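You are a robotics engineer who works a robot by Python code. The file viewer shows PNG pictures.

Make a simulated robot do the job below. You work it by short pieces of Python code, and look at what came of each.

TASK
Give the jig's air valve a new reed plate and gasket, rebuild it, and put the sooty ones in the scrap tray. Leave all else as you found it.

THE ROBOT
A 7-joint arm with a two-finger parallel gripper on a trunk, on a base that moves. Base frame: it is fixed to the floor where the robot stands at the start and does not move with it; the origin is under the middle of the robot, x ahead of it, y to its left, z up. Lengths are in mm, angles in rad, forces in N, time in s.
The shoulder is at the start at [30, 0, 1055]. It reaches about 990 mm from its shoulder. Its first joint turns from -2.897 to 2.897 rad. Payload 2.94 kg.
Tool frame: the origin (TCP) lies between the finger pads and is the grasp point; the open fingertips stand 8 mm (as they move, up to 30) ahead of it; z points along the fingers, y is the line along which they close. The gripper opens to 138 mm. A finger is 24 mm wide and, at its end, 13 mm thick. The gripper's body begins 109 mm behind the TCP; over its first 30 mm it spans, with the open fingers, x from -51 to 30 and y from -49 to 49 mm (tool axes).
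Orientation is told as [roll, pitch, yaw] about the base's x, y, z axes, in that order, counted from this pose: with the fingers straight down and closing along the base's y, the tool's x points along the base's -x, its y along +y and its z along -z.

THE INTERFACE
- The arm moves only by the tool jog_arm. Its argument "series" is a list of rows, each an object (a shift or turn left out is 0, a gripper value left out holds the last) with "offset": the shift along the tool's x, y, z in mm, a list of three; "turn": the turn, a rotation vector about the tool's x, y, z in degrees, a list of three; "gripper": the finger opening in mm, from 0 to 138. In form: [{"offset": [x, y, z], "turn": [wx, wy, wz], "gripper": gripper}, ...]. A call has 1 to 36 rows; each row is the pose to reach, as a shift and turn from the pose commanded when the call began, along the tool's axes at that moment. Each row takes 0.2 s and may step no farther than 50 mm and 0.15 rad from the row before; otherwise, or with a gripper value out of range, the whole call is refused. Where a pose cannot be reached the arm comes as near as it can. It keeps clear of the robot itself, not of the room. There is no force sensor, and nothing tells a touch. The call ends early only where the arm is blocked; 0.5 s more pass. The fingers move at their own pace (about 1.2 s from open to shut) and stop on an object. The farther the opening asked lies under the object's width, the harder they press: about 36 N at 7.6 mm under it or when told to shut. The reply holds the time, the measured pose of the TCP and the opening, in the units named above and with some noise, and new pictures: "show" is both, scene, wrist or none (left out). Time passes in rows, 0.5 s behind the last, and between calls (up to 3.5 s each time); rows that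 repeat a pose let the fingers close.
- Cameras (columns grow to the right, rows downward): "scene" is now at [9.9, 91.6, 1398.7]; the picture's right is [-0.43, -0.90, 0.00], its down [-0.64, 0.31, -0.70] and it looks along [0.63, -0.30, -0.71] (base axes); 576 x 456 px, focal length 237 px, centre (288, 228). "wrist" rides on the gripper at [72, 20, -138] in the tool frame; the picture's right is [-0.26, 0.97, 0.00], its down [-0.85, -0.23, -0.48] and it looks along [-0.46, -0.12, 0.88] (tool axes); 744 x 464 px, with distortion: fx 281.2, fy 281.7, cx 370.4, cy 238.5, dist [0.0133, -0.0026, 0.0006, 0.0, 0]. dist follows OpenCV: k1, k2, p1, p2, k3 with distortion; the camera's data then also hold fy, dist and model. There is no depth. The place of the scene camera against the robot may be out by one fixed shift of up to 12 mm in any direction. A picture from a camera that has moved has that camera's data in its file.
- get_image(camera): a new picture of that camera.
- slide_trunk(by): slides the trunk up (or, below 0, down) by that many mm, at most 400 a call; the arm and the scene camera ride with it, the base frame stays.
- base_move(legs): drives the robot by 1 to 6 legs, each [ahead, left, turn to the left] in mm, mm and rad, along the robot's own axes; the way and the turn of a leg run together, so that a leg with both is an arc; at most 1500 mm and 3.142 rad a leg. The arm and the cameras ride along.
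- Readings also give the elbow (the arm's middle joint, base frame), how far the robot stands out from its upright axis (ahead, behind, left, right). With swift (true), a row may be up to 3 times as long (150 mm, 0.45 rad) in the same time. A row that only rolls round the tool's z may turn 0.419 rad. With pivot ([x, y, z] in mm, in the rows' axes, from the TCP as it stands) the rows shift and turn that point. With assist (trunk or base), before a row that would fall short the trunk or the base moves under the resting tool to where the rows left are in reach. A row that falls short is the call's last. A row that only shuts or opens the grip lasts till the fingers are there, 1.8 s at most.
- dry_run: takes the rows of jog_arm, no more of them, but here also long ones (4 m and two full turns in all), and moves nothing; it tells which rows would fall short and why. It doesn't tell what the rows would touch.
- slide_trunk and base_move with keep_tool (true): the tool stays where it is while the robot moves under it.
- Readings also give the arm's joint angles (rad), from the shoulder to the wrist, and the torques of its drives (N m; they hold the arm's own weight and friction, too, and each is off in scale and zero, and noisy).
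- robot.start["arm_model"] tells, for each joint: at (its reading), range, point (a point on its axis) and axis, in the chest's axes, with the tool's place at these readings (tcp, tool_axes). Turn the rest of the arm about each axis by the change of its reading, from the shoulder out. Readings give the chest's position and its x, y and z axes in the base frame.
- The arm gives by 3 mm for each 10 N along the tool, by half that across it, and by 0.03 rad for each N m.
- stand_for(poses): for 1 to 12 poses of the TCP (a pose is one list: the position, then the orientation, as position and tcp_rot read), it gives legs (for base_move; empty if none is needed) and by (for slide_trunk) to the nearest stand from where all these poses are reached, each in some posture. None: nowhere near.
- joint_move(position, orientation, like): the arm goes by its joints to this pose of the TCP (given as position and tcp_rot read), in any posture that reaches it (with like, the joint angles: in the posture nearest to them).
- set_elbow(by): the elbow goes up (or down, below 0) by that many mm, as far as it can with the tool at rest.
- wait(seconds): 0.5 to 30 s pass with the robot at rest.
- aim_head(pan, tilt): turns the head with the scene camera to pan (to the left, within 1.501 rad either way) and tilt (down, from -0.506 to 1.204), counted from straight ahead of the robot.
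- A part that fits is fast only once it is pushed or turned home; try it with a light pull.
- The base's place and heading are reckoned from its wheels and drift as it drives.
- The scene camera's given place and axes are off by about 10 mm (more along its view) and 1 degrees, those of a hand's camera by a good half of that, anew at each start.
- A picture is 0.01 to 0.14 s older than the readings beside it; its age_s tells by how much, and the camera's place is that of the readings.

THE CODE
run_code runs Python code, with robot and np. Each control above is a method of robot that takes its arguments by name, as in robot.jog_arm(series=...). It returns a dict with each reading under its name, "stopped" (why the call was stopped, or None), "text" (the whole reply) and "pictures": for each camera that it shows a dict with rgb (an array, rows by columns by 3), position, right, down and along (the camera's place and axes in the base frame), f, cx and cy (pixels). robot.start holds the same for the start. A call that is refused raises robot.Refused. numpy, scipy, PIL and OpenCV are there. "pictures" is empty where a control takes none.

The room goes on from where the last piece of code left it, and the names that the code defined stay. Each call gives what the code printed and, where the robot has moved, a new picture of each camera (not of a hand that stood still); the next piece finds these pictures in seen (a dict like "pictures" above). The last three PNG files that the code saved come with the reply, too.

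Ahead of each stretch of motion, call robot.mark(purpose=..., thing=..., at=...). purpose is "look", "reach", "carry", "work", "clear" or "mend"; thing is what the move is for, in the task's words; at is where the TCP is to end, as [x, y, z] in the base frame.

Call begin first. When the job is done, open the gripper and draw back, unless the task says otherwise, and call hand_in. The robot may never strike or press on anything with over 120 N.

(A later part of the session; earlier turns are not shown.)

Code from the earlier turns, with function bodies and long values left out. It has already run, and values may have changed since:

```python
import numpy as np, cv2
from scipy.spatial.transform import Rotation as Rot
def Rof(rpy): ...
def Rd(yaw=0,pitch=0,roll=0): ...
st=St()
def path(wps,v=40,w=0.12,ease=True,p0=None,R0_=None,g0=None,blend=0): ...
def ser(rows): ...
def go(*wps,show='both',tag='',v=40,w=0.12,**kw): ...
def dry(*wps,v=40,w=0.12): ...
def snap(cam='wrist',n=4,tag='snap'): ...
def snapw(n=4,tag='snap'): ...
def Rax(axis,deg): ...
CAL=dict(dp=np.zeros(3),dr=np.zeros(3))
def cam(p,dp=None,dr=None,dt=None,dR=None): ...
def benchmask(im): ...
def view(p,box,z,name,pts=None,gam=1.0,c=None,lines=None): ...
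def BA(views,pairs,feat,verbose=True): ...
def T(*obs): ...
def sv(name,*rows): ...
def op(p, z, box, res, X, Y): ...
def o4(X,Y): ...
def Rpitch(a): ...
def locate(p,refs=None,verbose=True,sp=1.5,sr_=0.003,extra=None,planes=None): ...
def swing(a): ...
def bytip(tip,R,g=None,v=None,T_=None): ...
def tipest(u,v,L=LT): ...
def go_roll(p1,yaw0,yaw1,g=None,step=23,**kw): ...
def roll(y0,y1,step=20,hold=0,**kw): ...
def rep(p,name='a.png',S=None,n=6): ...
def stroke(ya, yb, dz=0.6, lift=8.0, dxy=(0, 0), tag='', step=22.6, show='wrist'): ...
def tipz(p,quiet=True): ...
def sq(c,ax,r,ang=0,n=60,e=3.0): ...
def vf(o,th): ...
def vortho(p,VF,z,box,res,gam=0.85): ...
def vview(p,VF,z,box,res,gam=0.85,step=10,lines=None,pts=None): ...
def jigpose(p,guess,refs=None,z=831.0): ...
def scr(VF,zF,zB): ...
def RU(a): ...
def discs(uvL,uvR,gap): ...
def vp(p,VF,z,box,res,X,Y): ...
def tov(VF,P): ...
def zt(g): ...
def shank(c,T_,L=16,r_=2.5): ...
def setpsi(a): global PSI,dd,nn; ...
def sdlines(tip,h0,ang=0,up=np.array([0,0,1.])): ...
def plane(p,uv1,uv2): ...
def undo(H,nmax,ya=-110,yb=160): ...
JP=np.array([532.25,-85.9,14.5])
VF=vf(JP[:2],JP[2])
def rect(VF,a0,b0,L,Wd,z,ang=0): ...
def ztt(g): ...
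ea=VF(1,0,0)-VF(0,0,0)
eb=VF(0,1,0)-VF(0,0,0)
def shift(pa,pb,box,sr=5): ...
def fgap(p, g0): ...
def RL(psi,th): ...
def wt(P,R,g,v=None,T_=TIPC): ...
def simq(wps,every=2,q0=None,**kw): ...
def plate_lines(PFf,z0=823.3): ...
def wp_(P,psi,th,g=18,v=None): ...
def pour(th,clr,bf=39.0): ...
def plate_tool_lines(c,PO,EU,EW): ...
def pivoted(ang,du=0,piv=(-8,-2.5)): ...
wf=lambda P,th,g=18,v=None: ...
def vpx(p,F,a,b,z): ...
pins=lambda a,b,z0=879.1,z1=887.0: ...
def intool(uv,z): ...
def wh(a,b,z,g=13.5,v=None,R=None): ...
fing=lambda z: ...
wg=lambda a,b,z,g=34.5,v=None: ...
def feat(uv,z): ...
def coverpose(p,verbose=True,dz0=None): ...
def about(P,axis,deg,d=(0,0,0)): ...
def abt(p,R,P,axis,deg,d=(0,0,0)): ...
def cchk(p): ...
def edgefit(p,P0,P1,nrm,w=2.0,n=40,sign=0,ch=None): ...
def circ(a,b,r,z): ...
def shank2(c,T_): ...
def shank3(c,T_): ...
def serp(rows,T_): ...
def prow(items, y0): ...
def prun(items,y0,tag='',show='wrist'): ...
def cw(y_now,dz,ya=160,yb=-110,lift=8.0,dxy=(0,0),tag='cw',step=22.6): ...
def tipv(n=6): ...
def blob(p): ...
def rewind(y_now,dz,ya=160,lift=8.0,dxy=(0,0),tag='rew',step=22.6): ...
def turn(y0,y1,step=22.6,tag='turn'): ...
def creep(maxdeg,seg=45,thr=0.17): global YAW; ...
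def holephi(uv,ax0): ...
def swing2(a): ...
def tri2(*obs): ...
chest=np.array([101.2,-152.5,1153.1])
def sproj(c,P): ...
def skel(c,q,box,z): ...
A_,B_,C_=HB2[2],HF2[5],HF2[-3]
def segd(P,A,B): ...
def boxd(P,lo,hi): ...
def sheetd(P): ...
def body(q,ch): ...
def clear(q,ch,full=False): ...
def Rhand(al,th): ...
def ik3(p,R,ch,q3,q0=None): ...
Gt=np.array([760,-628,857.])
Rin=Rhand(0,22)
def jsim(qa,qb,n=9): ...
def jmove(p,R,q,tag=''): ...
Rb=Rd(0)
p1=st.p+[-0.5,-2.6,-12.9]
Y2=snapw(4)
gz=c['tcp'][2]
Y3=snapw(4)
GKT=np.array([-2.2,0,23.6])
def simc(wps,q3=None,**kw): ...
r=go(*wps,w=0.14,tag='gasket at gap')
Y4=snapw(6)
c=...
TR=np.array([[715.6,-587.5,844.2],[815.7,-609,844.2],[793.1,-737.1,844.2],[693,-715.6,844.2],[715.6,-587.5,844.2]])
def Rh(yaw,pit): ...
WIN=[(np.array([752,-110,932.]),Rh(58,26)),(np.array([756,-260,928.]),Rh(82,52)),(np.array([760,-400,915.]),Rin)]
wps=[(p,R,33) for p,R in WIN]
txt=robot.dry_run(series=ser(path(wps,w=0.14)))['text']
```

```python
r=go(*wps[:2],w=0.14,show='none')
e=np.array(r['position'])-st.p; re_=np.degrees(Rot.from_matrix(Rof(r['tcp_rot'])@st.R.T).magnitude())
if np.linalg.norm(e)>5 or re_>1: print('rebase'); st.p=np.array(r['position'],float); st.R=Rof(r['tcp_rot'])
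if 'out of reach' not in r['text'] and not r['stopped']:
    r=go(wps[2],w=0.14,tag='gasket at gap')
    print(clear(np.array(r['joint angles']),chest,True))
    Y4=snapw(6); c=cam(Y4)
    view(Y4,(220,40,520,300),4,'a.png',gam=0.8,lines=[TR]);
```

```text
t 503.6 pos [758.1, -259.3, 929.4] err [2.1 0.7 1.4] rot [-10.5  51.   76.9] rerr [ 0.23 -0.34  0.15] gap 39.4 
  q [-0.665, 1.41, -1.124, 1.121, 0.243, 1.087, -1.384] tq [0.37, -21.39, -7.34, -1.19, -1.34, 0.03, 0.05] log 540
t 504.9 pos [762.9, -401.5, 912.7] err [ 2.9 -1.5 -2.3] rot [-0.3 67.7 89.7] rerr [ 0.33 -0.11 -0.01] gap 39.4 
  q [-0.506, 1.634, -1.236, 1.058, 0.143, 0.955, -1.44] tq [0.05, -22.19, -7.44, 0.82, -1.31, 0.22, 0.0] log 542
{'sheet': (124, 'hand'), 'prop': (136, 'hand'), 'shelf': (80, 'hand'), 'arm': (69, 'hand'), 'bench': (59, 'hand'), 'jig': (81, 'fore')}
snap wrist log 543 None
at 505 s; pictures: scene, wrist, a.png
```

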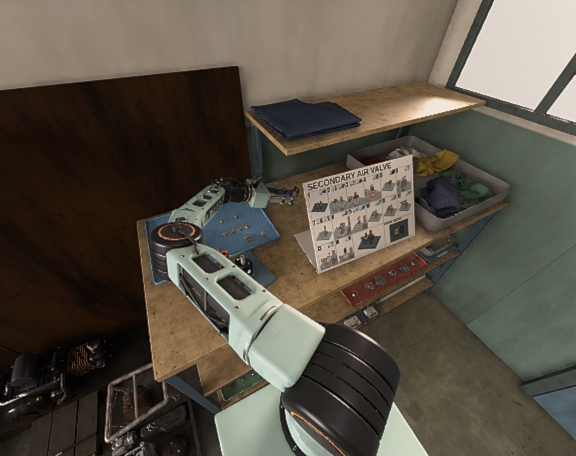

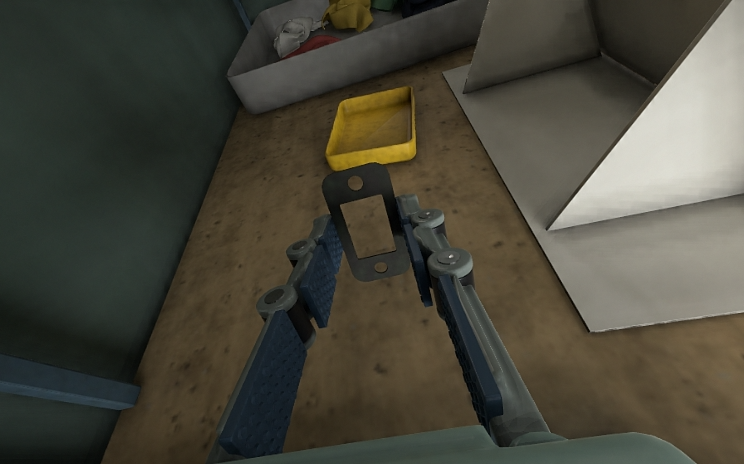

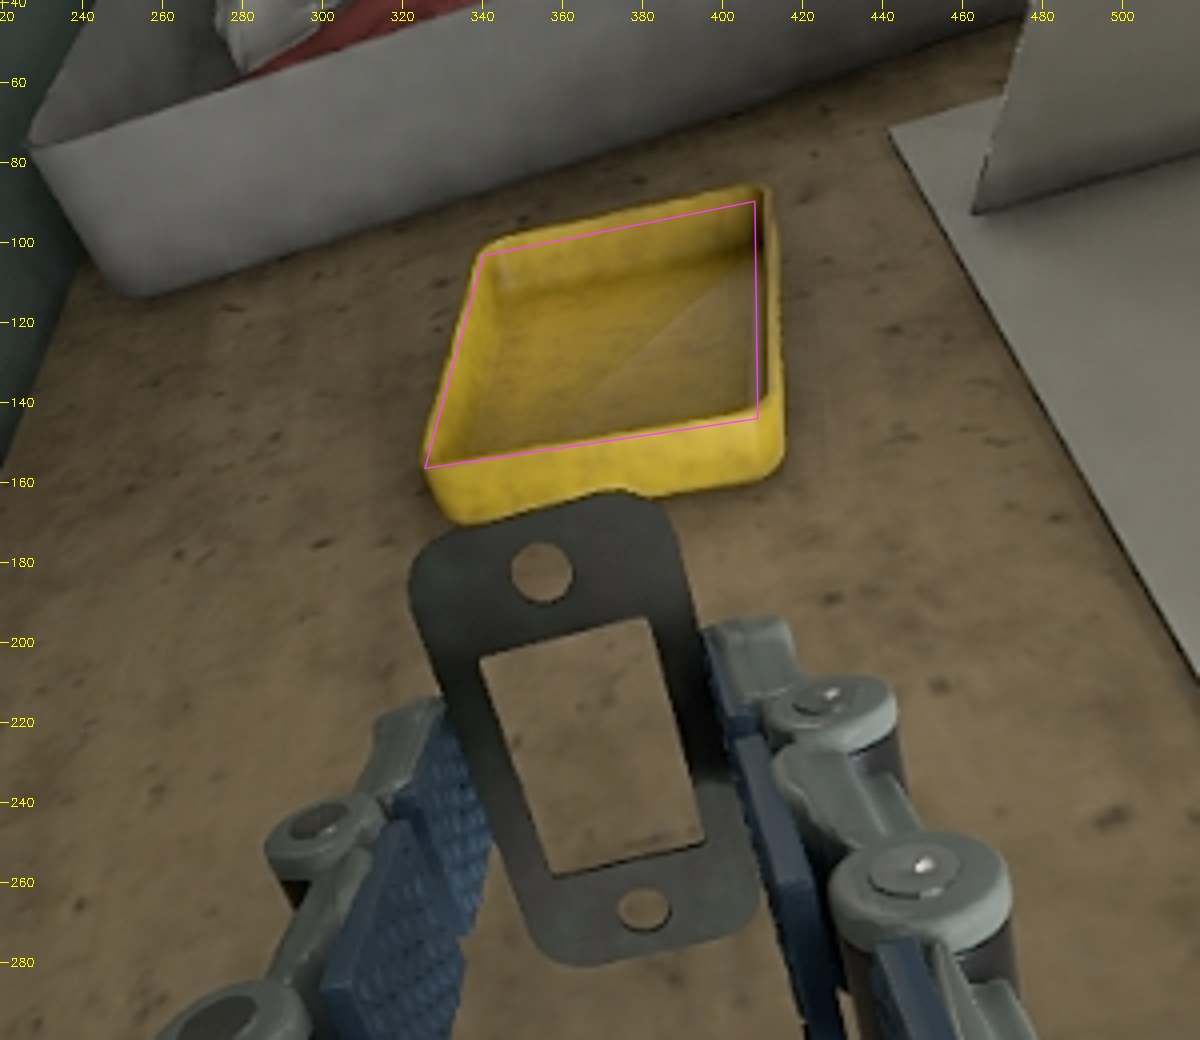

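```python
wps=[(np.array([759,-520,908.]),Rin,33),(np.array([758,-608,903.]),Rin,33,30),(np.array([758,-613,875.]),Rin,33,10)]
for q3 in (-1.0,-1.24,-1.5): simc(wps,q3=q3)
txt=robot.dry_run(series=ser(path(wps)))['text']; print(txt)
if txt.startswith('every'):
    r=go(wps[0],show='none'); cf=clear(np.array(r['joint angles']),chest,True); print(cf)
    q=np.array(r['joint angles'])
    if -1.55<q[2]<-0.8:
        r=go(wps[1],tag='gasket over scrap'); print(clear(np.array(r['joint angles']),chest,True))
        Y5=snapw(6); c=cam(Y5); print(c['tcp'],c['tcp']+c['R']@[-41.2,0,23.6])
        view(Y5,(250,90,500,320),4,'a.png',gam=0.8,lines=[TR]);
```

```text
q end [-0.01  1.63 -1.    0.77 -0.26  0.8  -1.33] {'sheet': (56, 'fore'), 'prop': (66, 'hand'), 'shelf': (55, 'fore'), 'arm': (46, 'hand'), 'bench': (39, 'hand'), 'jig': (92, 'fore')}
q end [-0.05  1.72 -1.24  0.77  0.08  0.79 -1.47] {'sheet': (65, 'fore'), 'prop': (66, 'hand'), 'shelf': (68, 'hand'), 'arm': (46, 'hand'), 'bench': (39, 'hand'), 'jig': (70, 'fore')}
q end [-0.07  1.82 -1.5   0.77  0.44  0.82 -1.61] {'sheet': (70, 'fore'), 'prop': (66, 'hand'), 'shelf': (68, 'hand'), 'arm': (46, 'hand'), 'bench': (39, 'hand'), 'jig': (47, 'fore')}
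every row is in reach
t 506.2 pos [763.0, -519.3, 907.1] err [ 4.   0.7 -0.9] rot [-0.6 67.7 89.7] rerr [ 0.33 -0.22  0.2 ] gap 39.4 
  q [-0.293, 1.651, -1.246, 0.991, 0.133, 0.817, -1.494] tq [0.32, -21.86, -7.8, 0.65, -1.24, 0.09, 0.04] log 543
{'sheet': (110, 'hand'), 'prop': (85, 'hand'), 'shelf': (74, 'hand'), 'arm': (56, 'hand'), 'bench': (70, 'hand'), 'jig': (79, 'fore')}
t 507.2 pos [761.0, -607.9, 900.2] err [ 3.   0.1 -2.8] rot [-0.5 67.7 89.7] rerr [ 0.33 -0.17  0.15] gap 39.4 
  q [-0.08, 1.676, -1.239, 0.822, 0.093, 0.778, -1.51] tq [0.28, -23.52, -6.96, 0.49, -1.16, 0.07, 0.04] log 545
{'sheet': (67, 'fore'), 'prop': (69, 'hand'), 'shelf': (71, 'fore'), 'arm': (55, 'wrist'), 'bench': (62, 'hand'), 'jig': (86, 'fore')}
snap wrist log 546 None
[ 760.86564918 -607.46220599  900.64747874] [ 761.06790218 -613.6159025   853.5678535 ]
at 507 s; pictures: scene, wrist, a.png
```

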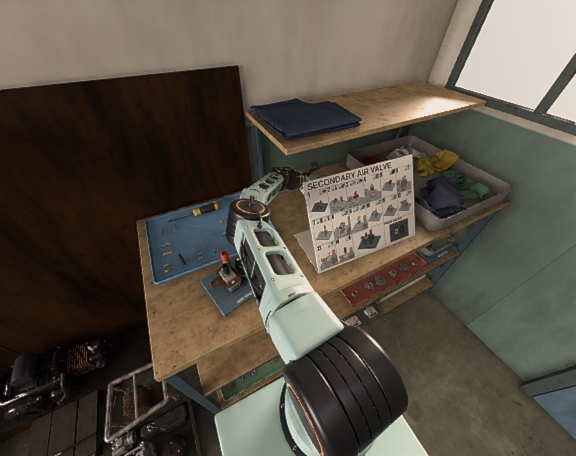

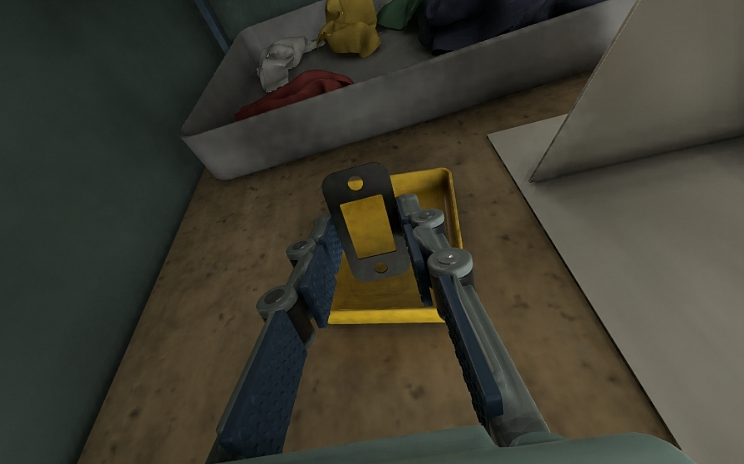

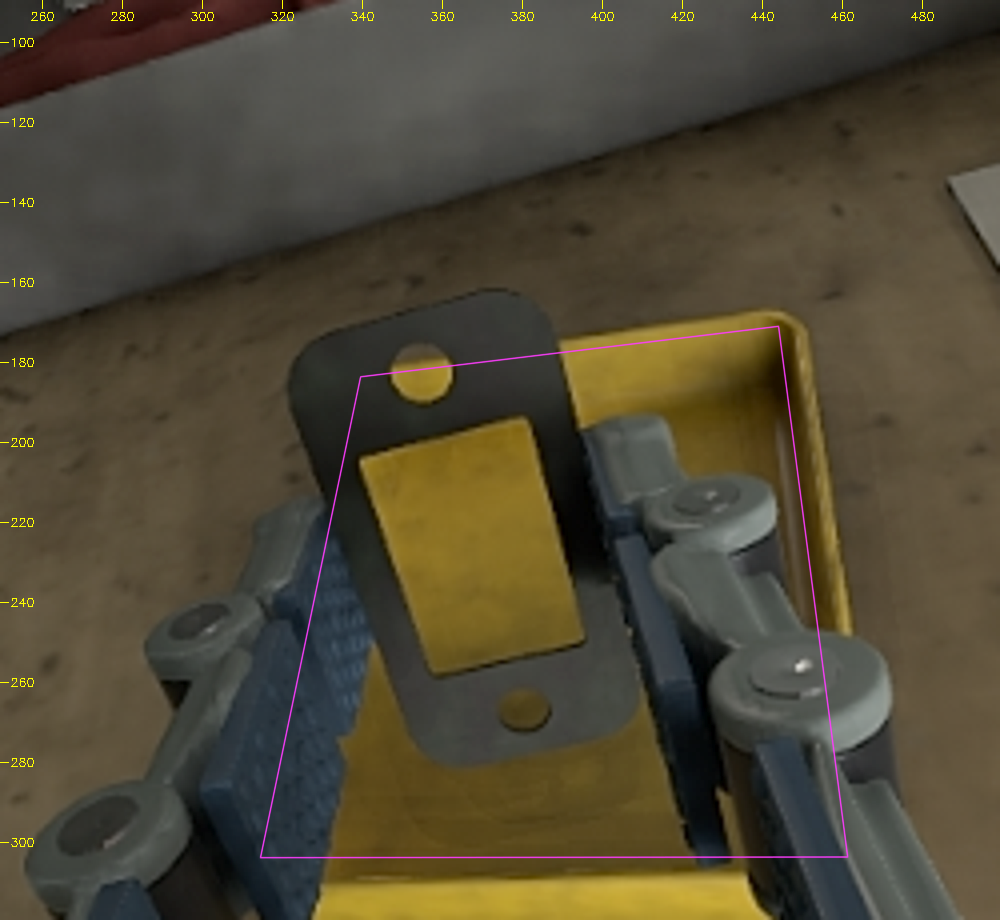

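```python
p1=st.p+[-3,-6,-28.5]
r=go((p1+[0,0,8],Rin,33,11),(p1,Rin,33,5),(p1,Rin,33),show='none')
robot.mark(purpose='clear',thing='sooty gasket',at=(p1+[0,60,28]).tolist())
r=go((p1,Rin,52),(p1+[0,14,14],Rin,52,12),(p1+[2,70,30],Rin,52,30),tag='gasket in scrap')
Y6=snapw(6); c=cam(Y6)
view(Y6,(250,90,500,320),4,'a.png',gam=0.8,lines=[TR]);
```

```text
t 508.2 pos [756.5, -612.7, 871.9] err [ 1.5  1.3 -2.6] rot [-0.3 67.6 89.8] rerr [ 0.39 -0.13  0.1 ] gap 39.4 
  q [-0.051, 1.728, -1.239, 0.768, 0.086, 0.787, -1.464] tq [0.46, -23.87, -6.49, 0.25, -1.23, 0.21, 0.01] log 546
t 509.9 pos [759.8, -543.3, 902.6] err [ 2.8  0.7 -1.9] rot [-0.5 67.6 89.7] rerr [ 0.45 -0.17  0.15] gap 51.5 
  q [-0.248, 1.656, -1.237, 0.974, 0.117, 0.791, -1.492] tq [0.43, -22.39, -7.39, -0.01, -1.21, 0.21, 0.03] log 548
snap wrist log 549 None
at 510 s; pictures: scene, wrist, a.png
```

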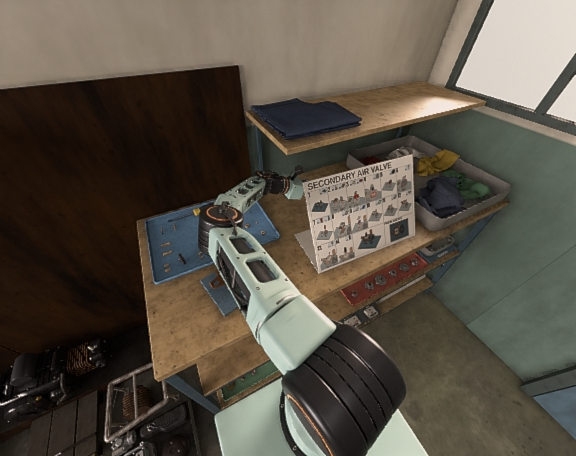

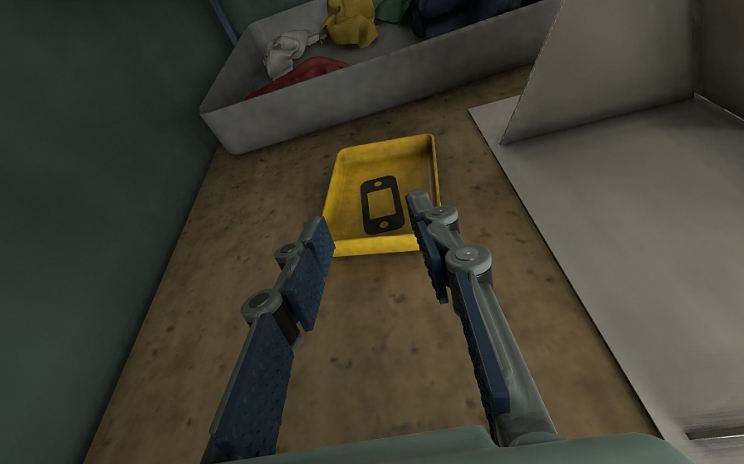

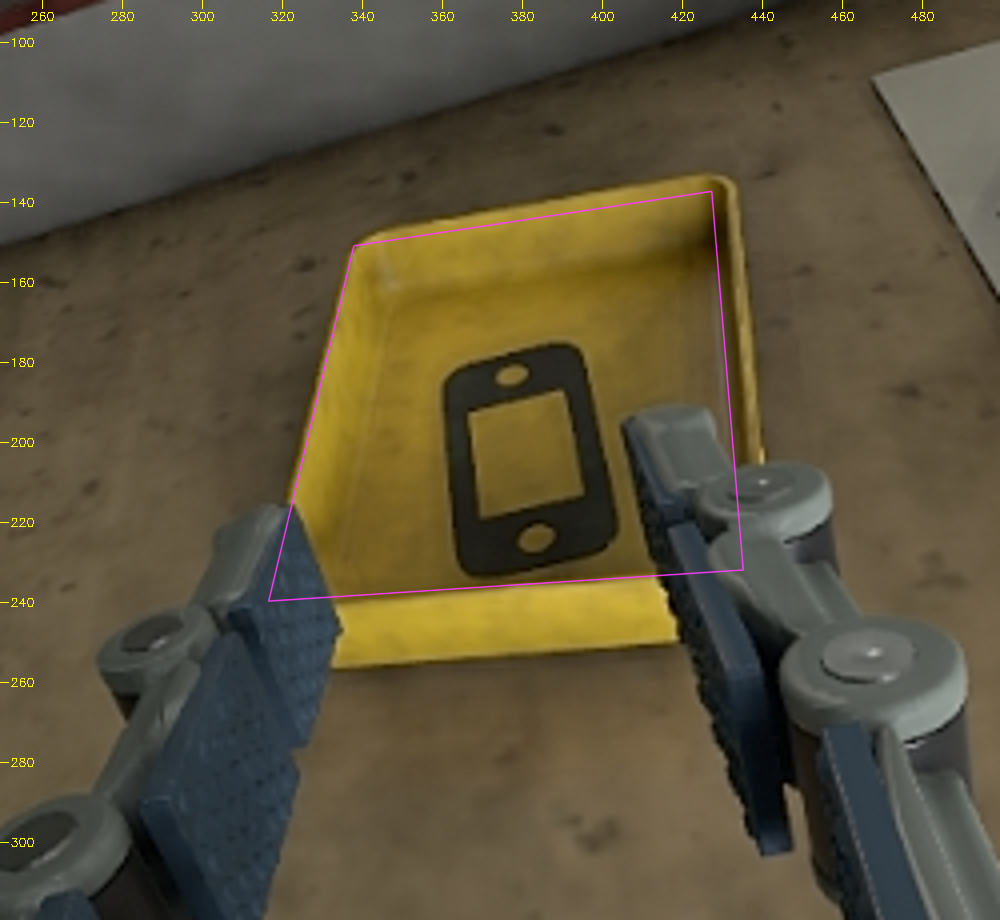

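```python
RP=Rd(104.5); PPL=np.array([689.5,34.0,879.0])
wps=[(np.array([760,-400,918.]),Rin,34),(np.array([745,-245,935.]),Rh(93,48),34),(np.array([712,-80,948.]),Rh(101,20),34),(PPL+[3,-14,48],Rh(104,4),34),(PPL+[0,0,20],RP,34,18)]
simc(wps,w=0.14); txt=robot.dry_run(series=ser(path(wps,w=0.14)))['text']; print(txt)
if txt.startswith('every'):
    robot.mark(purpose='reach',thing='sooty reed plate',at=PPL.tolist())
    r=go(*wps,w=0.14,tag='over sooty plate')
    Y7=snapw(6); c=locate(Y7)
    PF2=vf((689.5,34),14.5)
    sv('a.png',[vview(p,PF2,860.5,(-25,25,-25,25),10,gam=0.55,lines=[rect(PF2,0,0,23.3,7.7,860.5)]) for p in (Y7,Y3)])
```

```text
q end [-0.96  1.27 -1.24  1.39  1.2   1.31 -2.15] {'sheet': (103, 'hand'), 'prop': (84, 'hand'), 'shelf': (66, 'hand'), 'arm': (46, 'hand'), 'bench': (65, 'hand'), 'jig': (69, 'hand')}
every row is in reach
t 514.0 pos [690.0, 36.8, 898.5] err [ 0.5  2.8 -0.5] rot [-2.000e-01  1.000e-01  1.048e+02] rerr [-0.05 -0.25  0.29] gap 33.7 
  q [-0.723, 0.965, -0.653, 1.389, 0.634, 0.995, -1.897] tq [-0.16, -21.62, -3.19, -4.43, 0.04, -0.08, -0.04] log 551
snap wrist log 552 None
locate n 516 res px 0.09 tcp [690.49  35.96 898.34] vs cmd [ 0.99  1.96 -0.66] rot vs cmd [-0.23 -0.37  0.29] dt [ 0.9  0.7 -0.5] sd [0.13 0.14 0.08]
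at 514 s; pictures: scene, wrist, a.png
```

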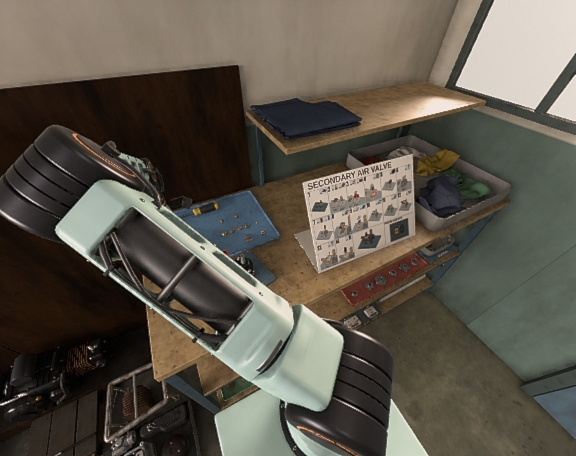

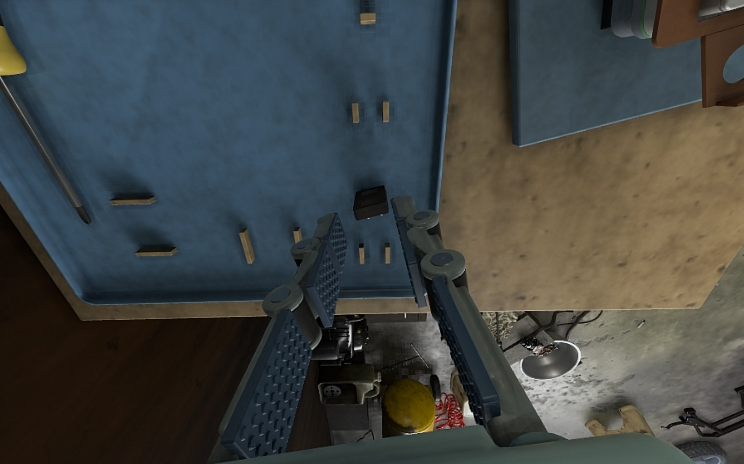

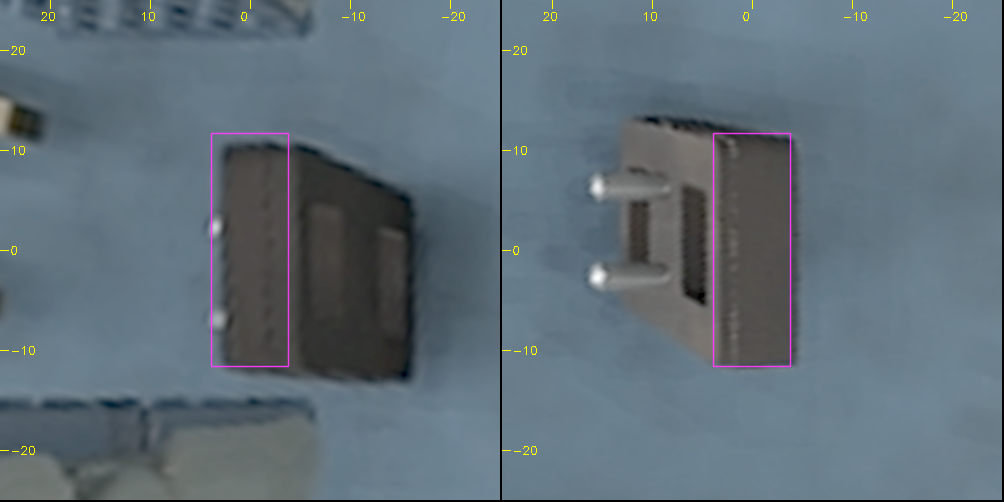

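```python
p1=st.p+[-1.3,-2.8,-19.3]
r=go((p1+[0,0,9],RP,34,11),(p1,RP,34,5),(p1,RP,34),(p1,RP,17),tag='sooty plate gripped',show='wrist')
Y8=snapw(4); c=locate(Y8); PLT=c['R'].T@(np.array([689.0,33.0,823.3])-c['tcp']); print('foot in tool',PLT.round(1))
robot.mark(purpose='carry',thing='sooty reed plate to the scrap tray',at=[757,-596,865])
r=go((p1+[0,0,8],RP,17,5),(p1+[3,-8,45],RP,17,20),tag='sooty plate lifted',show='wrist')
Y9=snapw(4)
sv('a.png',[view(p,(325,170,415,260),7,None,gam=0.6) for p in (Y8,Y9)])
```

```text
t 516.0 pos [688.4, 33.0, 879.8] err [0.2 1.8 0.1] rot [-1.000e-01  1.000e-01  1.047e+02] rerr [-0.08 -0.14  0.18] gap 23.3 
  q [-0.707, 0.988, -0.63, 1.405, 0.644, 0.955, -1.911] tq [0.25, -21.27, -3.47, -4.61, -0.02, 0.02, 0.03] log 553
snap wrist log 554 None
locate n 474 res px 0.13 tcp [688.63  32.07 878.64] vs cmd [ 0.43  0.87 -1.06] rot vs cmd [-0.21 -0.36  0.23] dt [-0.2 -0.5 -0.4] sd [0.11 0.11 0.07]
foot in tool [-1.1 -0.3 55.3]
t 517.4 pos [691.9, 25.4, 924.4] err [ 0.7  2.2 -0.3] rot [ -0.2  -0.2 104.6] rerr [ 0.21 -0.12  0.12] gap 23.3 
  q [-0.716, 0.925, -0.679, 1.395, 0.625, 1.04, -1.915] tq [0.63, -20.36, -3.56, -5.0, 0.05, 0.08, -0.01] log 555
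snap wrist log 556 None
at 517 s; pictures: scene, wrist, a.png
```

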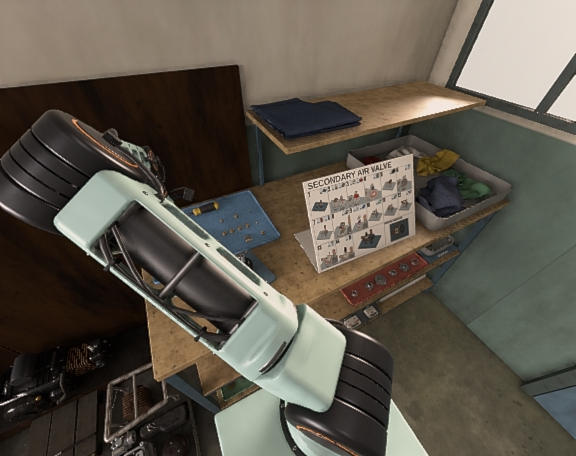

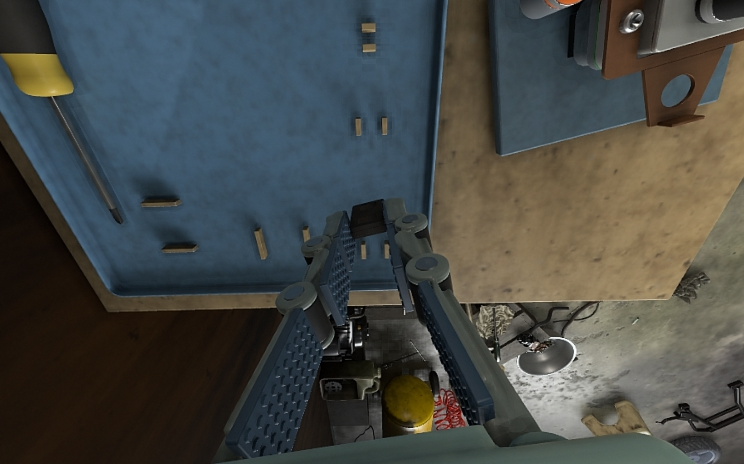

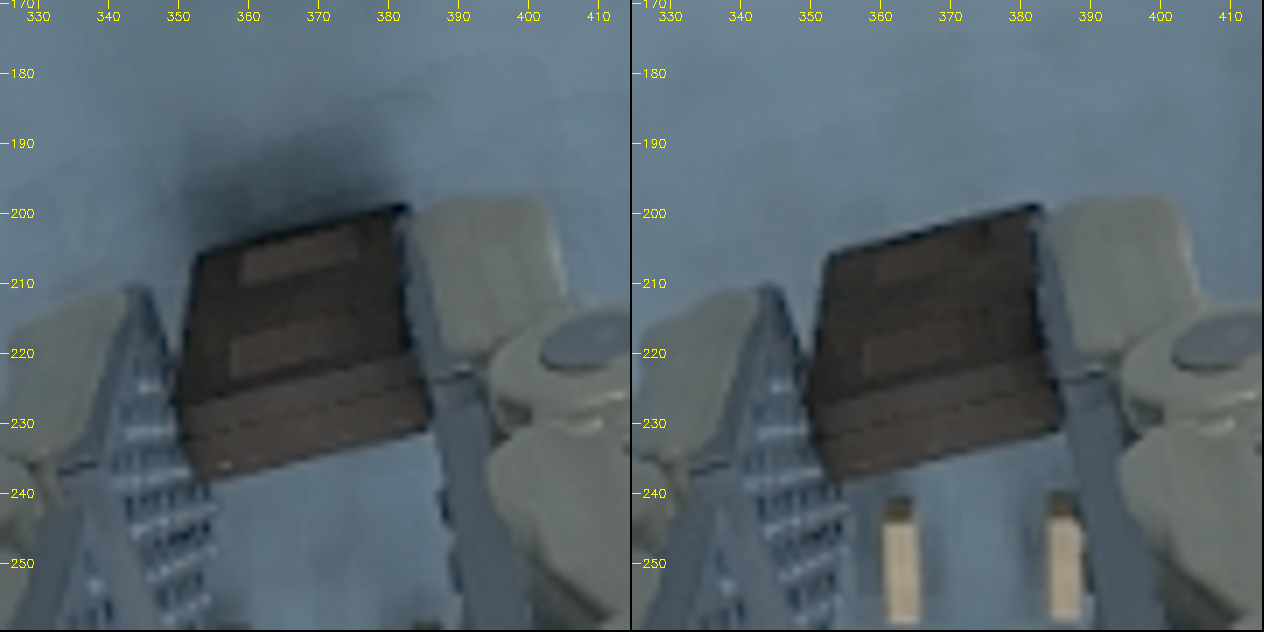

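```python
Rp=Rhand(4,25)
wps=[(np.array([712,-80,948.]),Rh(101,20),17),(np.array([750,-245,935.]),Rh(96,46),17),(np.array([772,-400,915.]),Rp,17)]
wps2=[(np.array([778,-510,897.]),Rp,17),(np.array([780,-592,884.]),Rp,17,28)]
simc(wps+wps2+[(np.array([780,-598,866.]),Rp,17)],q3=-1.1,w=0.14); txt=robot.dry_run(series=ser(path(wps+wps2,w=0.14)))['text']; print(txt)
if txt.startswith('every'):
    r=go(*wps,w=0.14,show='none'); q=np.array(r['joint angles']); print(clear(q,chest,True))
    if -1.5<q[2]<-0.95 and 'out of reach' not in r['text']:
        r=go(*wps2,tag='plate over scrap'); print(clear(np.array(r['joint angles']),chest,True))
        Y10=snapw(6); c=cam(Y10); print(c['tcp'],c['tcp']+c['R']@PLT,c['tcp']+c['R']@(PLT-[0,0,37]))
        view(Y10,(250,110,500,340),4,'a.png',gam=0.8,lines=[TR]);
```

```text
q end [-0.04  1.66 -1.1   0.76 -0.06  0.74 -1.46] {'sheet': (66, 'fore'), 'prop': (77, 'hand'), 'shelf': (65, 'hand'), 'arm': (45, 'hand'), 'bench': (37, 'hand'), 'jig': (80, 'hand')}
every row is in reach
t 520.2 pos [775.8, -401.5, 911.4] err [ 3.8 -1.5 -3.6] rot [-0.4 64.5 94.2] rerr [ 0.5  -0.14  0.56] gap 23.3 
  q [-0.518, 1.583, -1.199, 1.122, 0.143, 0.843, -1.497] tq [0.79, -21.83, -7.75, 0.41, -1.25, 0.07, 0.03] log 556
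{'sheet': (123, 'hand'), 'prop': (140, 'hand'), 'shelf': (73, 'hand'), 'arm': (61, 'hand'), 'bench': (65, 'hand'), 'jig': (93, 'fore')}
t 521.9 pos [782.7, -590.6, 880.2] err [ 2.7  1.4 -3.8] rot [-0.2 64.7 94.1] rerr [ 0.26 -0.05  0.29] gap 23.3 
  q [-0.086, 1.669, -1.196, 0.808, 0.099, 0.73, -1.55] tq [0.43, -23.46, -6.81, -0.03, -1.13, 0.0, 0.04] log 558
{'sheet': (75, 'fore'), 'prop': (80, 'hand'), 'shelf': (78, 'fore'), 'arm': (61, 'wrist'), 'bench': (51, 'hand'), 'jig': (84, 'fore')}
snap wrist log 559 None
[ 782.53058292 -590.58984258  881.9979196 ] [ 786.61837703 -640.04790372  857.48576858] [ 784.07026085 -606.65576676  873.21702071]
at 522 s; pictures: scene, wrist, a.png
```

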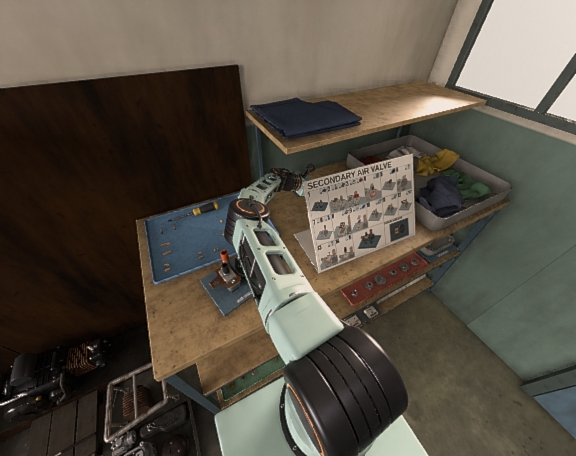

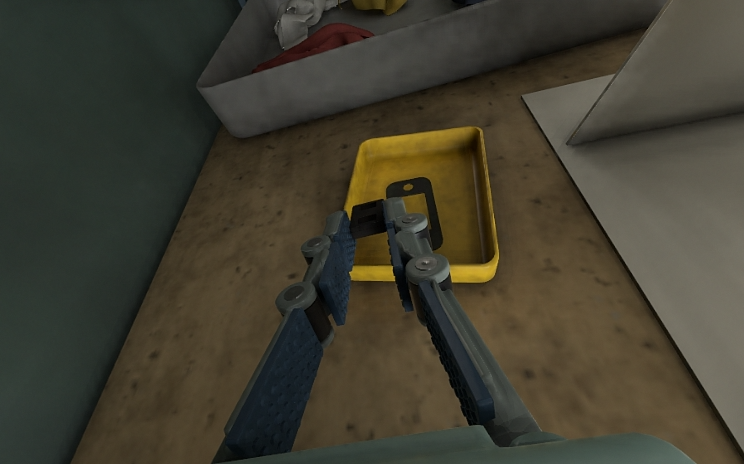

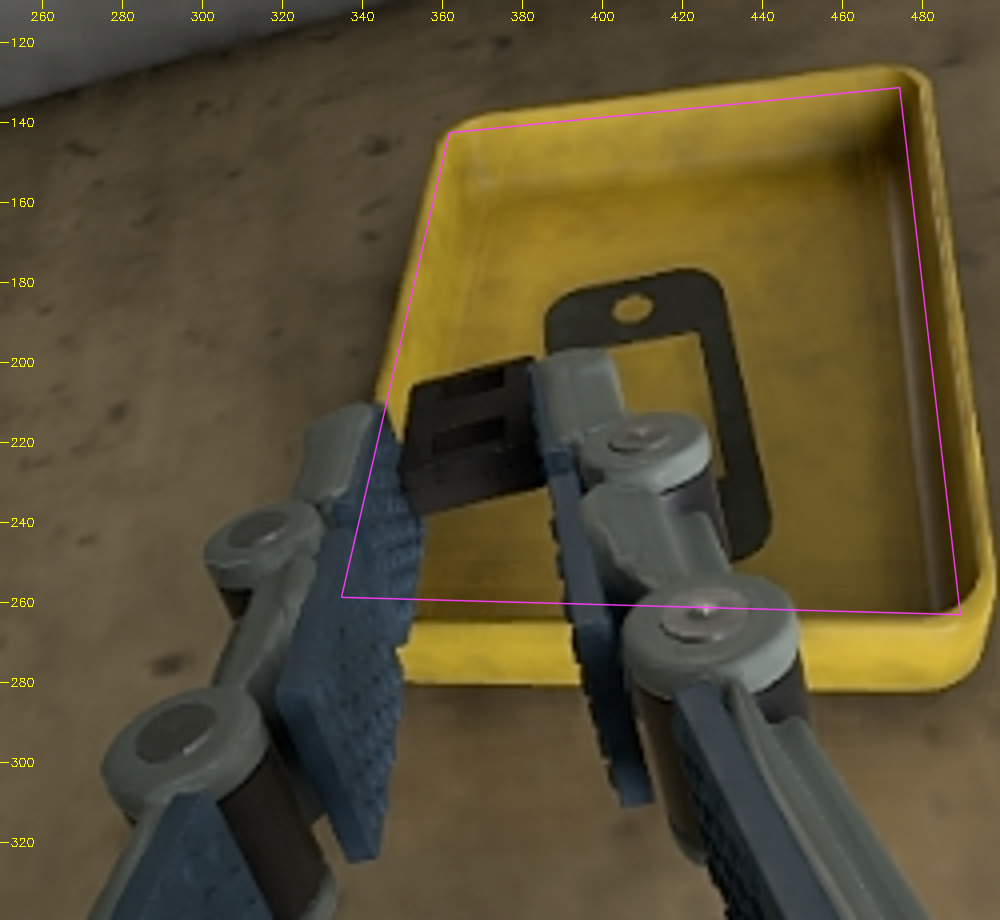

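```python
p1=st.p+[-5,-16,-14]
r=go((p1+[1,3,6],Rp,17,14),(p1,Rp,17,5),(p1,Rp,17),show='none')
robot.mark(purpose='clear',thing='sooty reed plate',at=[772,-400,915])
r=go((p1,Rp,31),(p1+[-1,14,12],Rp,31,12),(p1+[-2,75,32],Rp,40,30),tag='plate in scrap')
Y11=snapw(8); c=cam(Y11)
view(Y11,(280,100,500,290),5,'a.png',gam=0.8,lines=[TR]);
```

```text
t 523.0 pos [776.8, -608.3, 867.1] err [ 1.8 -0.3 -2.9] rot [-0.1 64.7 94.2] rerr [ 0.32 -0.03  0.3 ] gap 23.3 
  q [-0.044, 1.695, -1.197, 0.773, 0.093, 0.717, -1.536] tq [0.16, -24.4, -6.2, -0.03, -1.1, -0.03, 0.02] log 559
t 525.0 pos [774.8, -531.0, 898.2] err [ 1.8  2.  -3.8] rot [-0.3 64.7 94.1] rerr [ 0.27 -0.13  0.39] gap 39.8 
  q [-0.267, 1.625, -1.208, 1.011, 0.14, 0.71, -1.559] tq [-0.16, -23.3, -7.22, 0.13, -1.13, -0.02, -0.04] log 561
snap wrist log 562 None
at 525 s; pictures: scene, wrist, a.png
```

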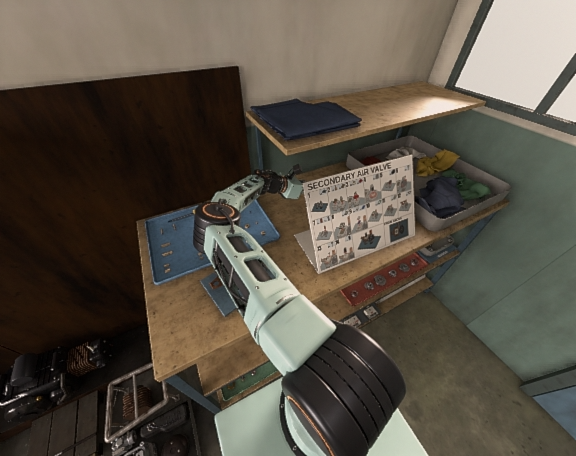

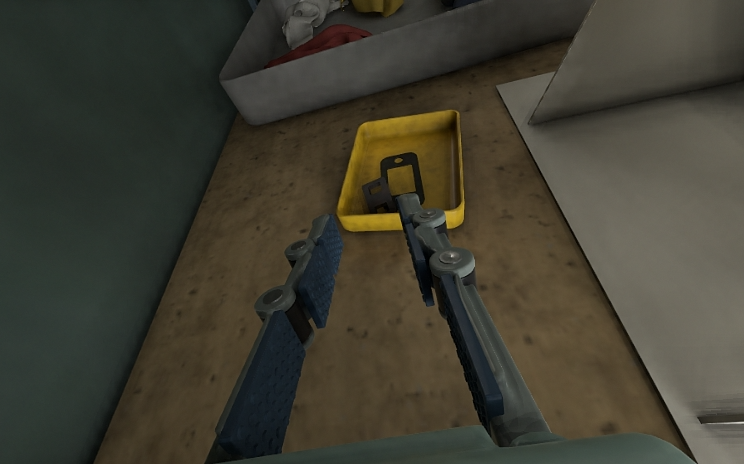

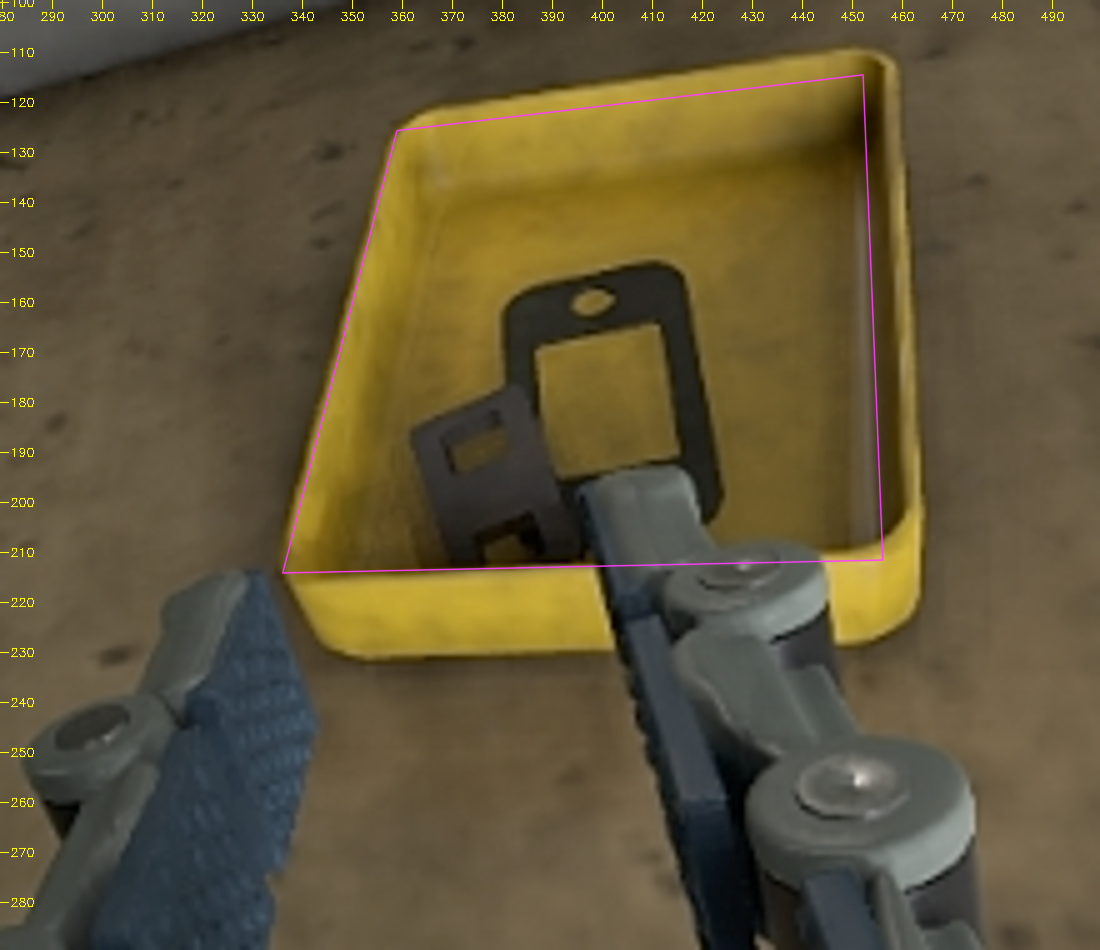

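```python
RZ=Rd(90); ph=VF(0,0.4,932.0)
wps=[(np.array([768,-400,918.]),Rh(92,65),36),(np.array([725,-250,955.]),Rh(91,45),36),(np.array([630,-140,995.]),Rh(90,18),36),(ph+[12,-6,55],Rh(90,3),36),(ph+[0,-1,32],RZ,36,20)]
simc(wps,w=0.14); txt=robot.dry_run(series=ser(path(wps,w=0.14)))['text']; print(txt)
if txt.startswith('every'):
    robot.mark(purpose='reach',thing='black hose',at=ph.tolist())
    r=go(*wps,w=0.14,tag='over hose end')
    Z5=snapw(10); c=locate(Z5); print(tov(VF,c['tcp']).round(2)); jigpose(Z5,JP)
    sv('a.png',[vview(Z5,VF,931.3,(-25,25,-25,25),10,gam=0.55,lines=[circ(0,0.4,9.7,931.3)]),vview(Z5,VF,885,(-50,50,-35,65),5,gam=0.7,lines=[circ(30,0.2,4.75,885),circ(-30,0.2,4.75,885)])])
```

```text
q end [-1.12  0.7  -1.21  2.09  0.83  0.95 -2.13] {'sheet': (111, 'hand'), 'prop': (94, 'hand'), 'shelf': (60, 'hand'), 'arm': (41, 'hand'), 'bench': (71, 'hand'), 'jig': (71, 'hand')}
every row is in reach
t 529.1 pos [531.9, -85.8, 962.0] err [-0.2  0.7 -2. ] rot [-0.2 -0.1 90.1] rerr [ 0.06 -0.17  0.07] gap 36.1 
  q [-0.934, 0.522, -0.923, 2.094, 0.586, 0.801, -1.929] tq [0.11, -12.6, -2.68, -4.54, -0.12, 0.1, 0.07] log 564
snap wrist log 565 None
locate n 759 res px 0.07 tcp [532.93 -86.99 961.12] vs cmd [ 0.78 -0.47 -2.88] rot vs cmd [-0.09 -0.22  0.28] dt [ 0.8 -1.5 -0.9] sd [0.23 0.22 0.21]
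[ 3.9000e-01 -1.2200e+00  9.6112e+02]
jig [531.67 -85.19  14.49] 50 0.11
at 529 s; pictures: scene, wrist, a.png
```

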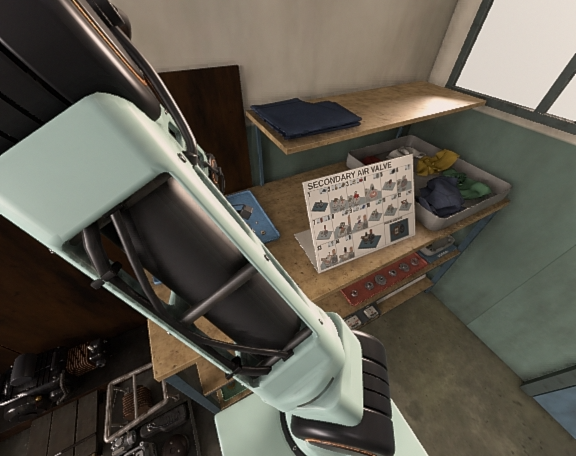

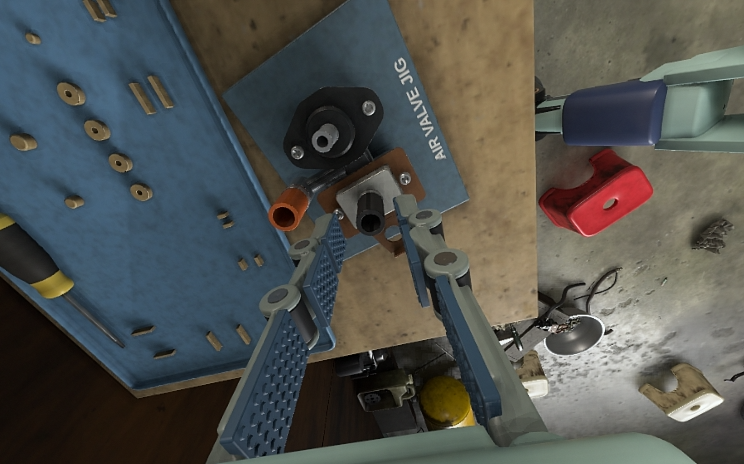

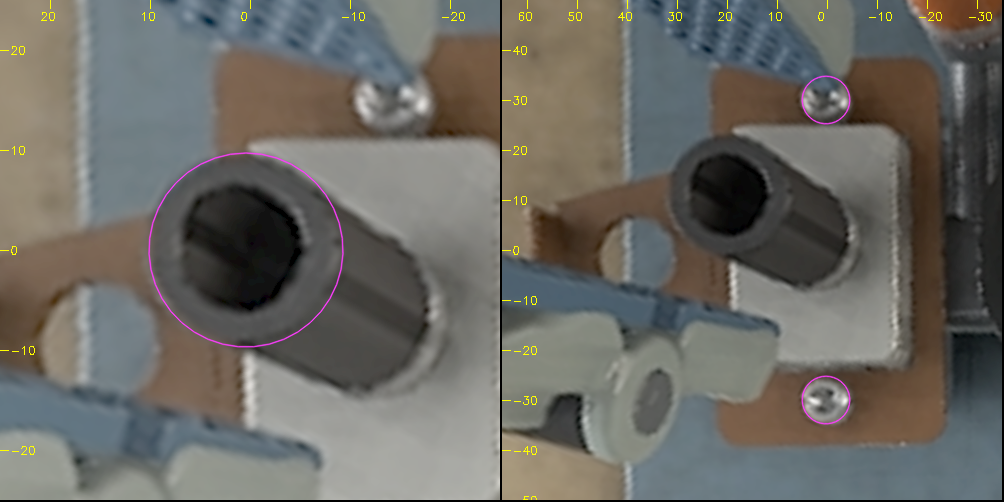

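```python
p1=st.p+eb*1.8-ea*0.2+[0,0,-29]
r=go((p1+[0,0,8],RZ,34,14),(p1,RZ,34,8),(p1,RZ,34),(p1,RZ,12),tag='hose held',show='none')
Z6=snapw(8); c6=locate(Z6)
robot.mark(purpose='work',thing='black hose: try it with a light pull',at=(p1+[0,0,1]).tolist())
r=go((p1+[0,0,3.2],RZ,12,1.1),tag='hose pulled',show='wrist')
Z7=snapw(8); c7=locate(Z7); print('tcp rise',(c7['tcp']-c6['tcp']).round(2))
sv('a.png',[view(p,(320,160,420,270),6,None,gam=0.7) for p in (Z6,Z7)])
for k,b in {'cover':(350,172,385,200),'hose':(356,232,384,260),'screw':(400,172,425,195)}.items(): print(k,shift(Z6,Z7,b,5))
```

```text
t 531.1 pos [532.1, -83.5, 933.5] err [ 0.6  1.3 -1.5] rot [-0.1 -0.1 90.1] rerr [ 0.11 -0.06  0.07] gap 18.3 
  q [-0.88, 0.569, -0.852, 2.11, 0.644, 0.742, -1.969] tq [0.09, -13.19, -2.74, -3.92, 0.06, -0.14, 0.02] log 565
snap wrist log 566 None
locate n 660 res px 0.07 tcp [531.98 -85.09 933.49] vs cmd [ 0.47 -0.27 -1.51] rot vs cmd [-0.04 -0.13  0.27] dt [-0.6 -2.3 -0.9] sd [0.19 0.18 0.17]
t 532.2 pos [532.0, -85.3, 938.2] err [ 0.5 -0.5  0. ] rot [-0.1 -0.1 90.2] rerr [ 0.11 -0.06  0.18] gap 18.3 
  q [-0.885, 0.559, -0.859, 2.11, 0.634, 0.747, -1.963] tq [0.31, -12.9, -3.19, -3.91, -0.24, 0.02, 0.05] log 567
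snap wrist log 568 None
locate n 666 res px 0.07 tcp [531.77 -85.47 936.67] vs cmd [ 0.26 -0.65 -1.53] rot vs cmd [ 0.04 -0.18  0.28] dt [-0.6 -0.4 -1.1] sd [0.2  0.19 0.18]
tcp rise [-0.21 -0.38  3.18]
cover (np.float32(-1.71), np.float32(0.01), 0.99)
hose (np.float32(0.1), np.float32(-0.14), 0.96)
screw (np.float32(-0.54), np.float32(-0.98), 0.95)
at 532 s; pictures: scene, wrist, a.png
```

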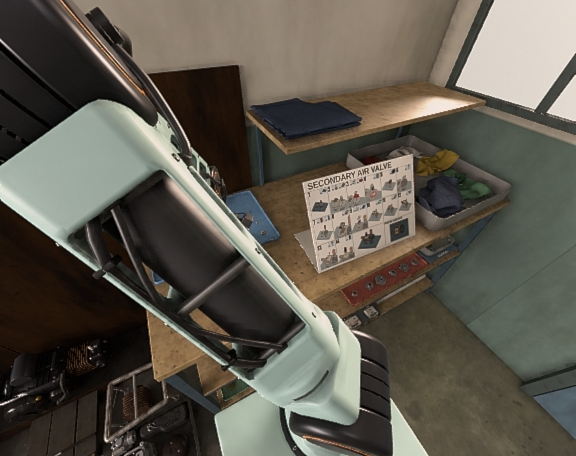

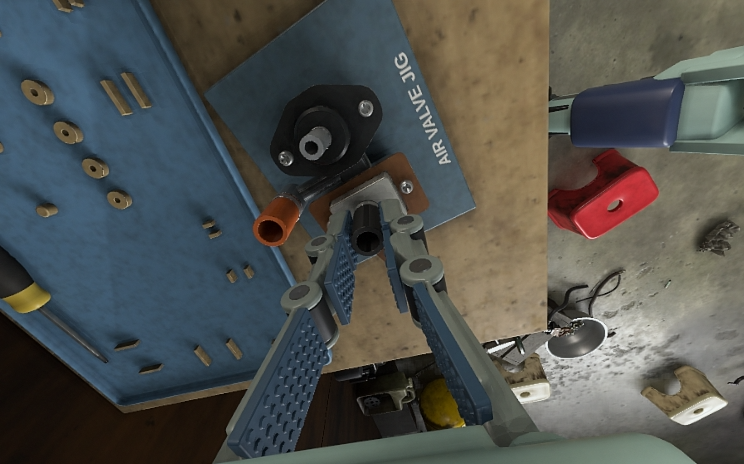

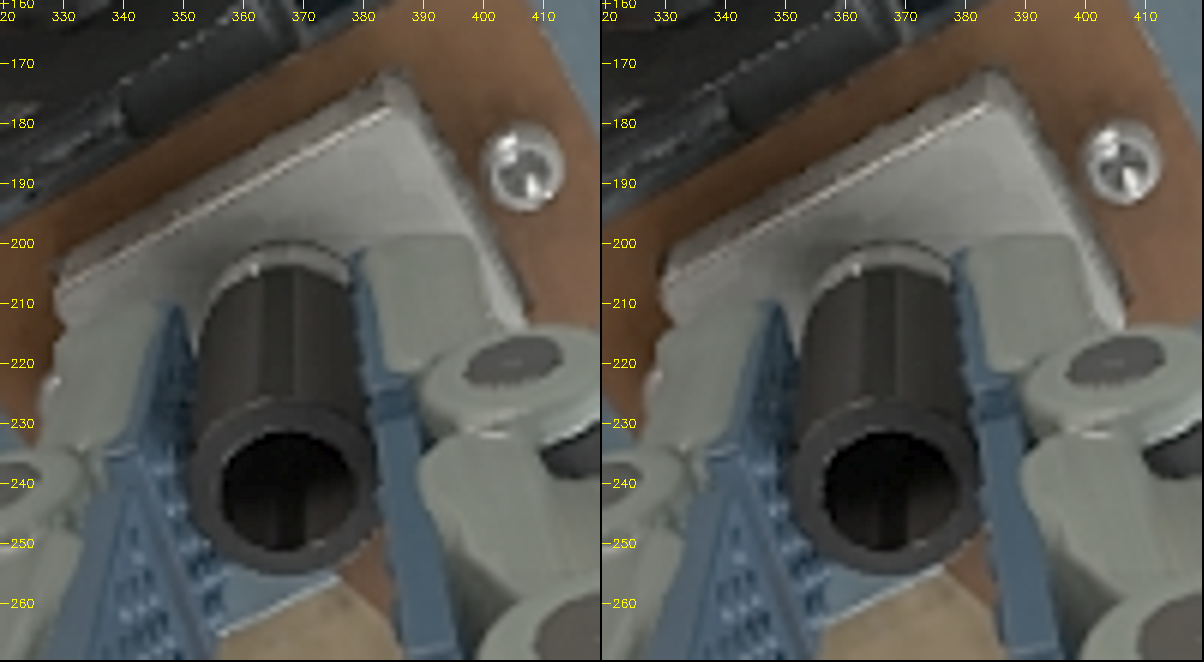

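```python
HSEAT=c6['tcp'].copy(); HCMD=p1.copy()
robot.mark(purpose='mend',thing='black hose: lift it clear of its pipe',at=(HSEAT+[0,0,26]).tolist())
r=go((p1+[0,0,10],RZ,12,3.5),(p1+[0,0,26],RZ,12,5.5),tag='hose clear')
Z8=snapw(10); c8=locate(Z8); print('vs seat',(c8['tcp']-HSEAT).round(2))
print(shift(Z6,Z8,(356,232,384,260),5),shift(Z6,Z8,(355,198,380,210),5))
sv('a.png',[view(p,(320,160,420,270),7,None,gam=0.7) for p in (Z6,Z8)])
S11=snap('scene',4)
```

```text
t 533.5 pos [530.9, -85.7, 960.5] err [-0.6 -0.9 -0.5] rot [-0.1 -0.1 90.1] rerr [ 0.11 -0.06  0.07] gap 18.3 
  q [-0.935, 0.522, -0.922, 2.098, 0.588, 0.799, -1.927] tq [0.33, -12.64, -2.56, -4.17, -0.03, 0.11, 0.03] log 570
snap wrist log 571 None
locate n 719 res px 0.06 tcp [531.76 -85.53 959.98] vs cmd [ 0.25 -0.71 -1.02] rot vs cmd [-0.06 -0.16  0.27] dt [-0.1 -0.4 -1.1] sd [0.22 0.22 0.2 ]
vs seat [-0.22 -0.44 26.49]
(np.float32(0.14), np.float32(0.02), 0.95) (np.float32(0.3), np.float32(0.05), 0.81)
snap scene log 572 None
at 533 s; pictures: scene, wrist, a.png
```

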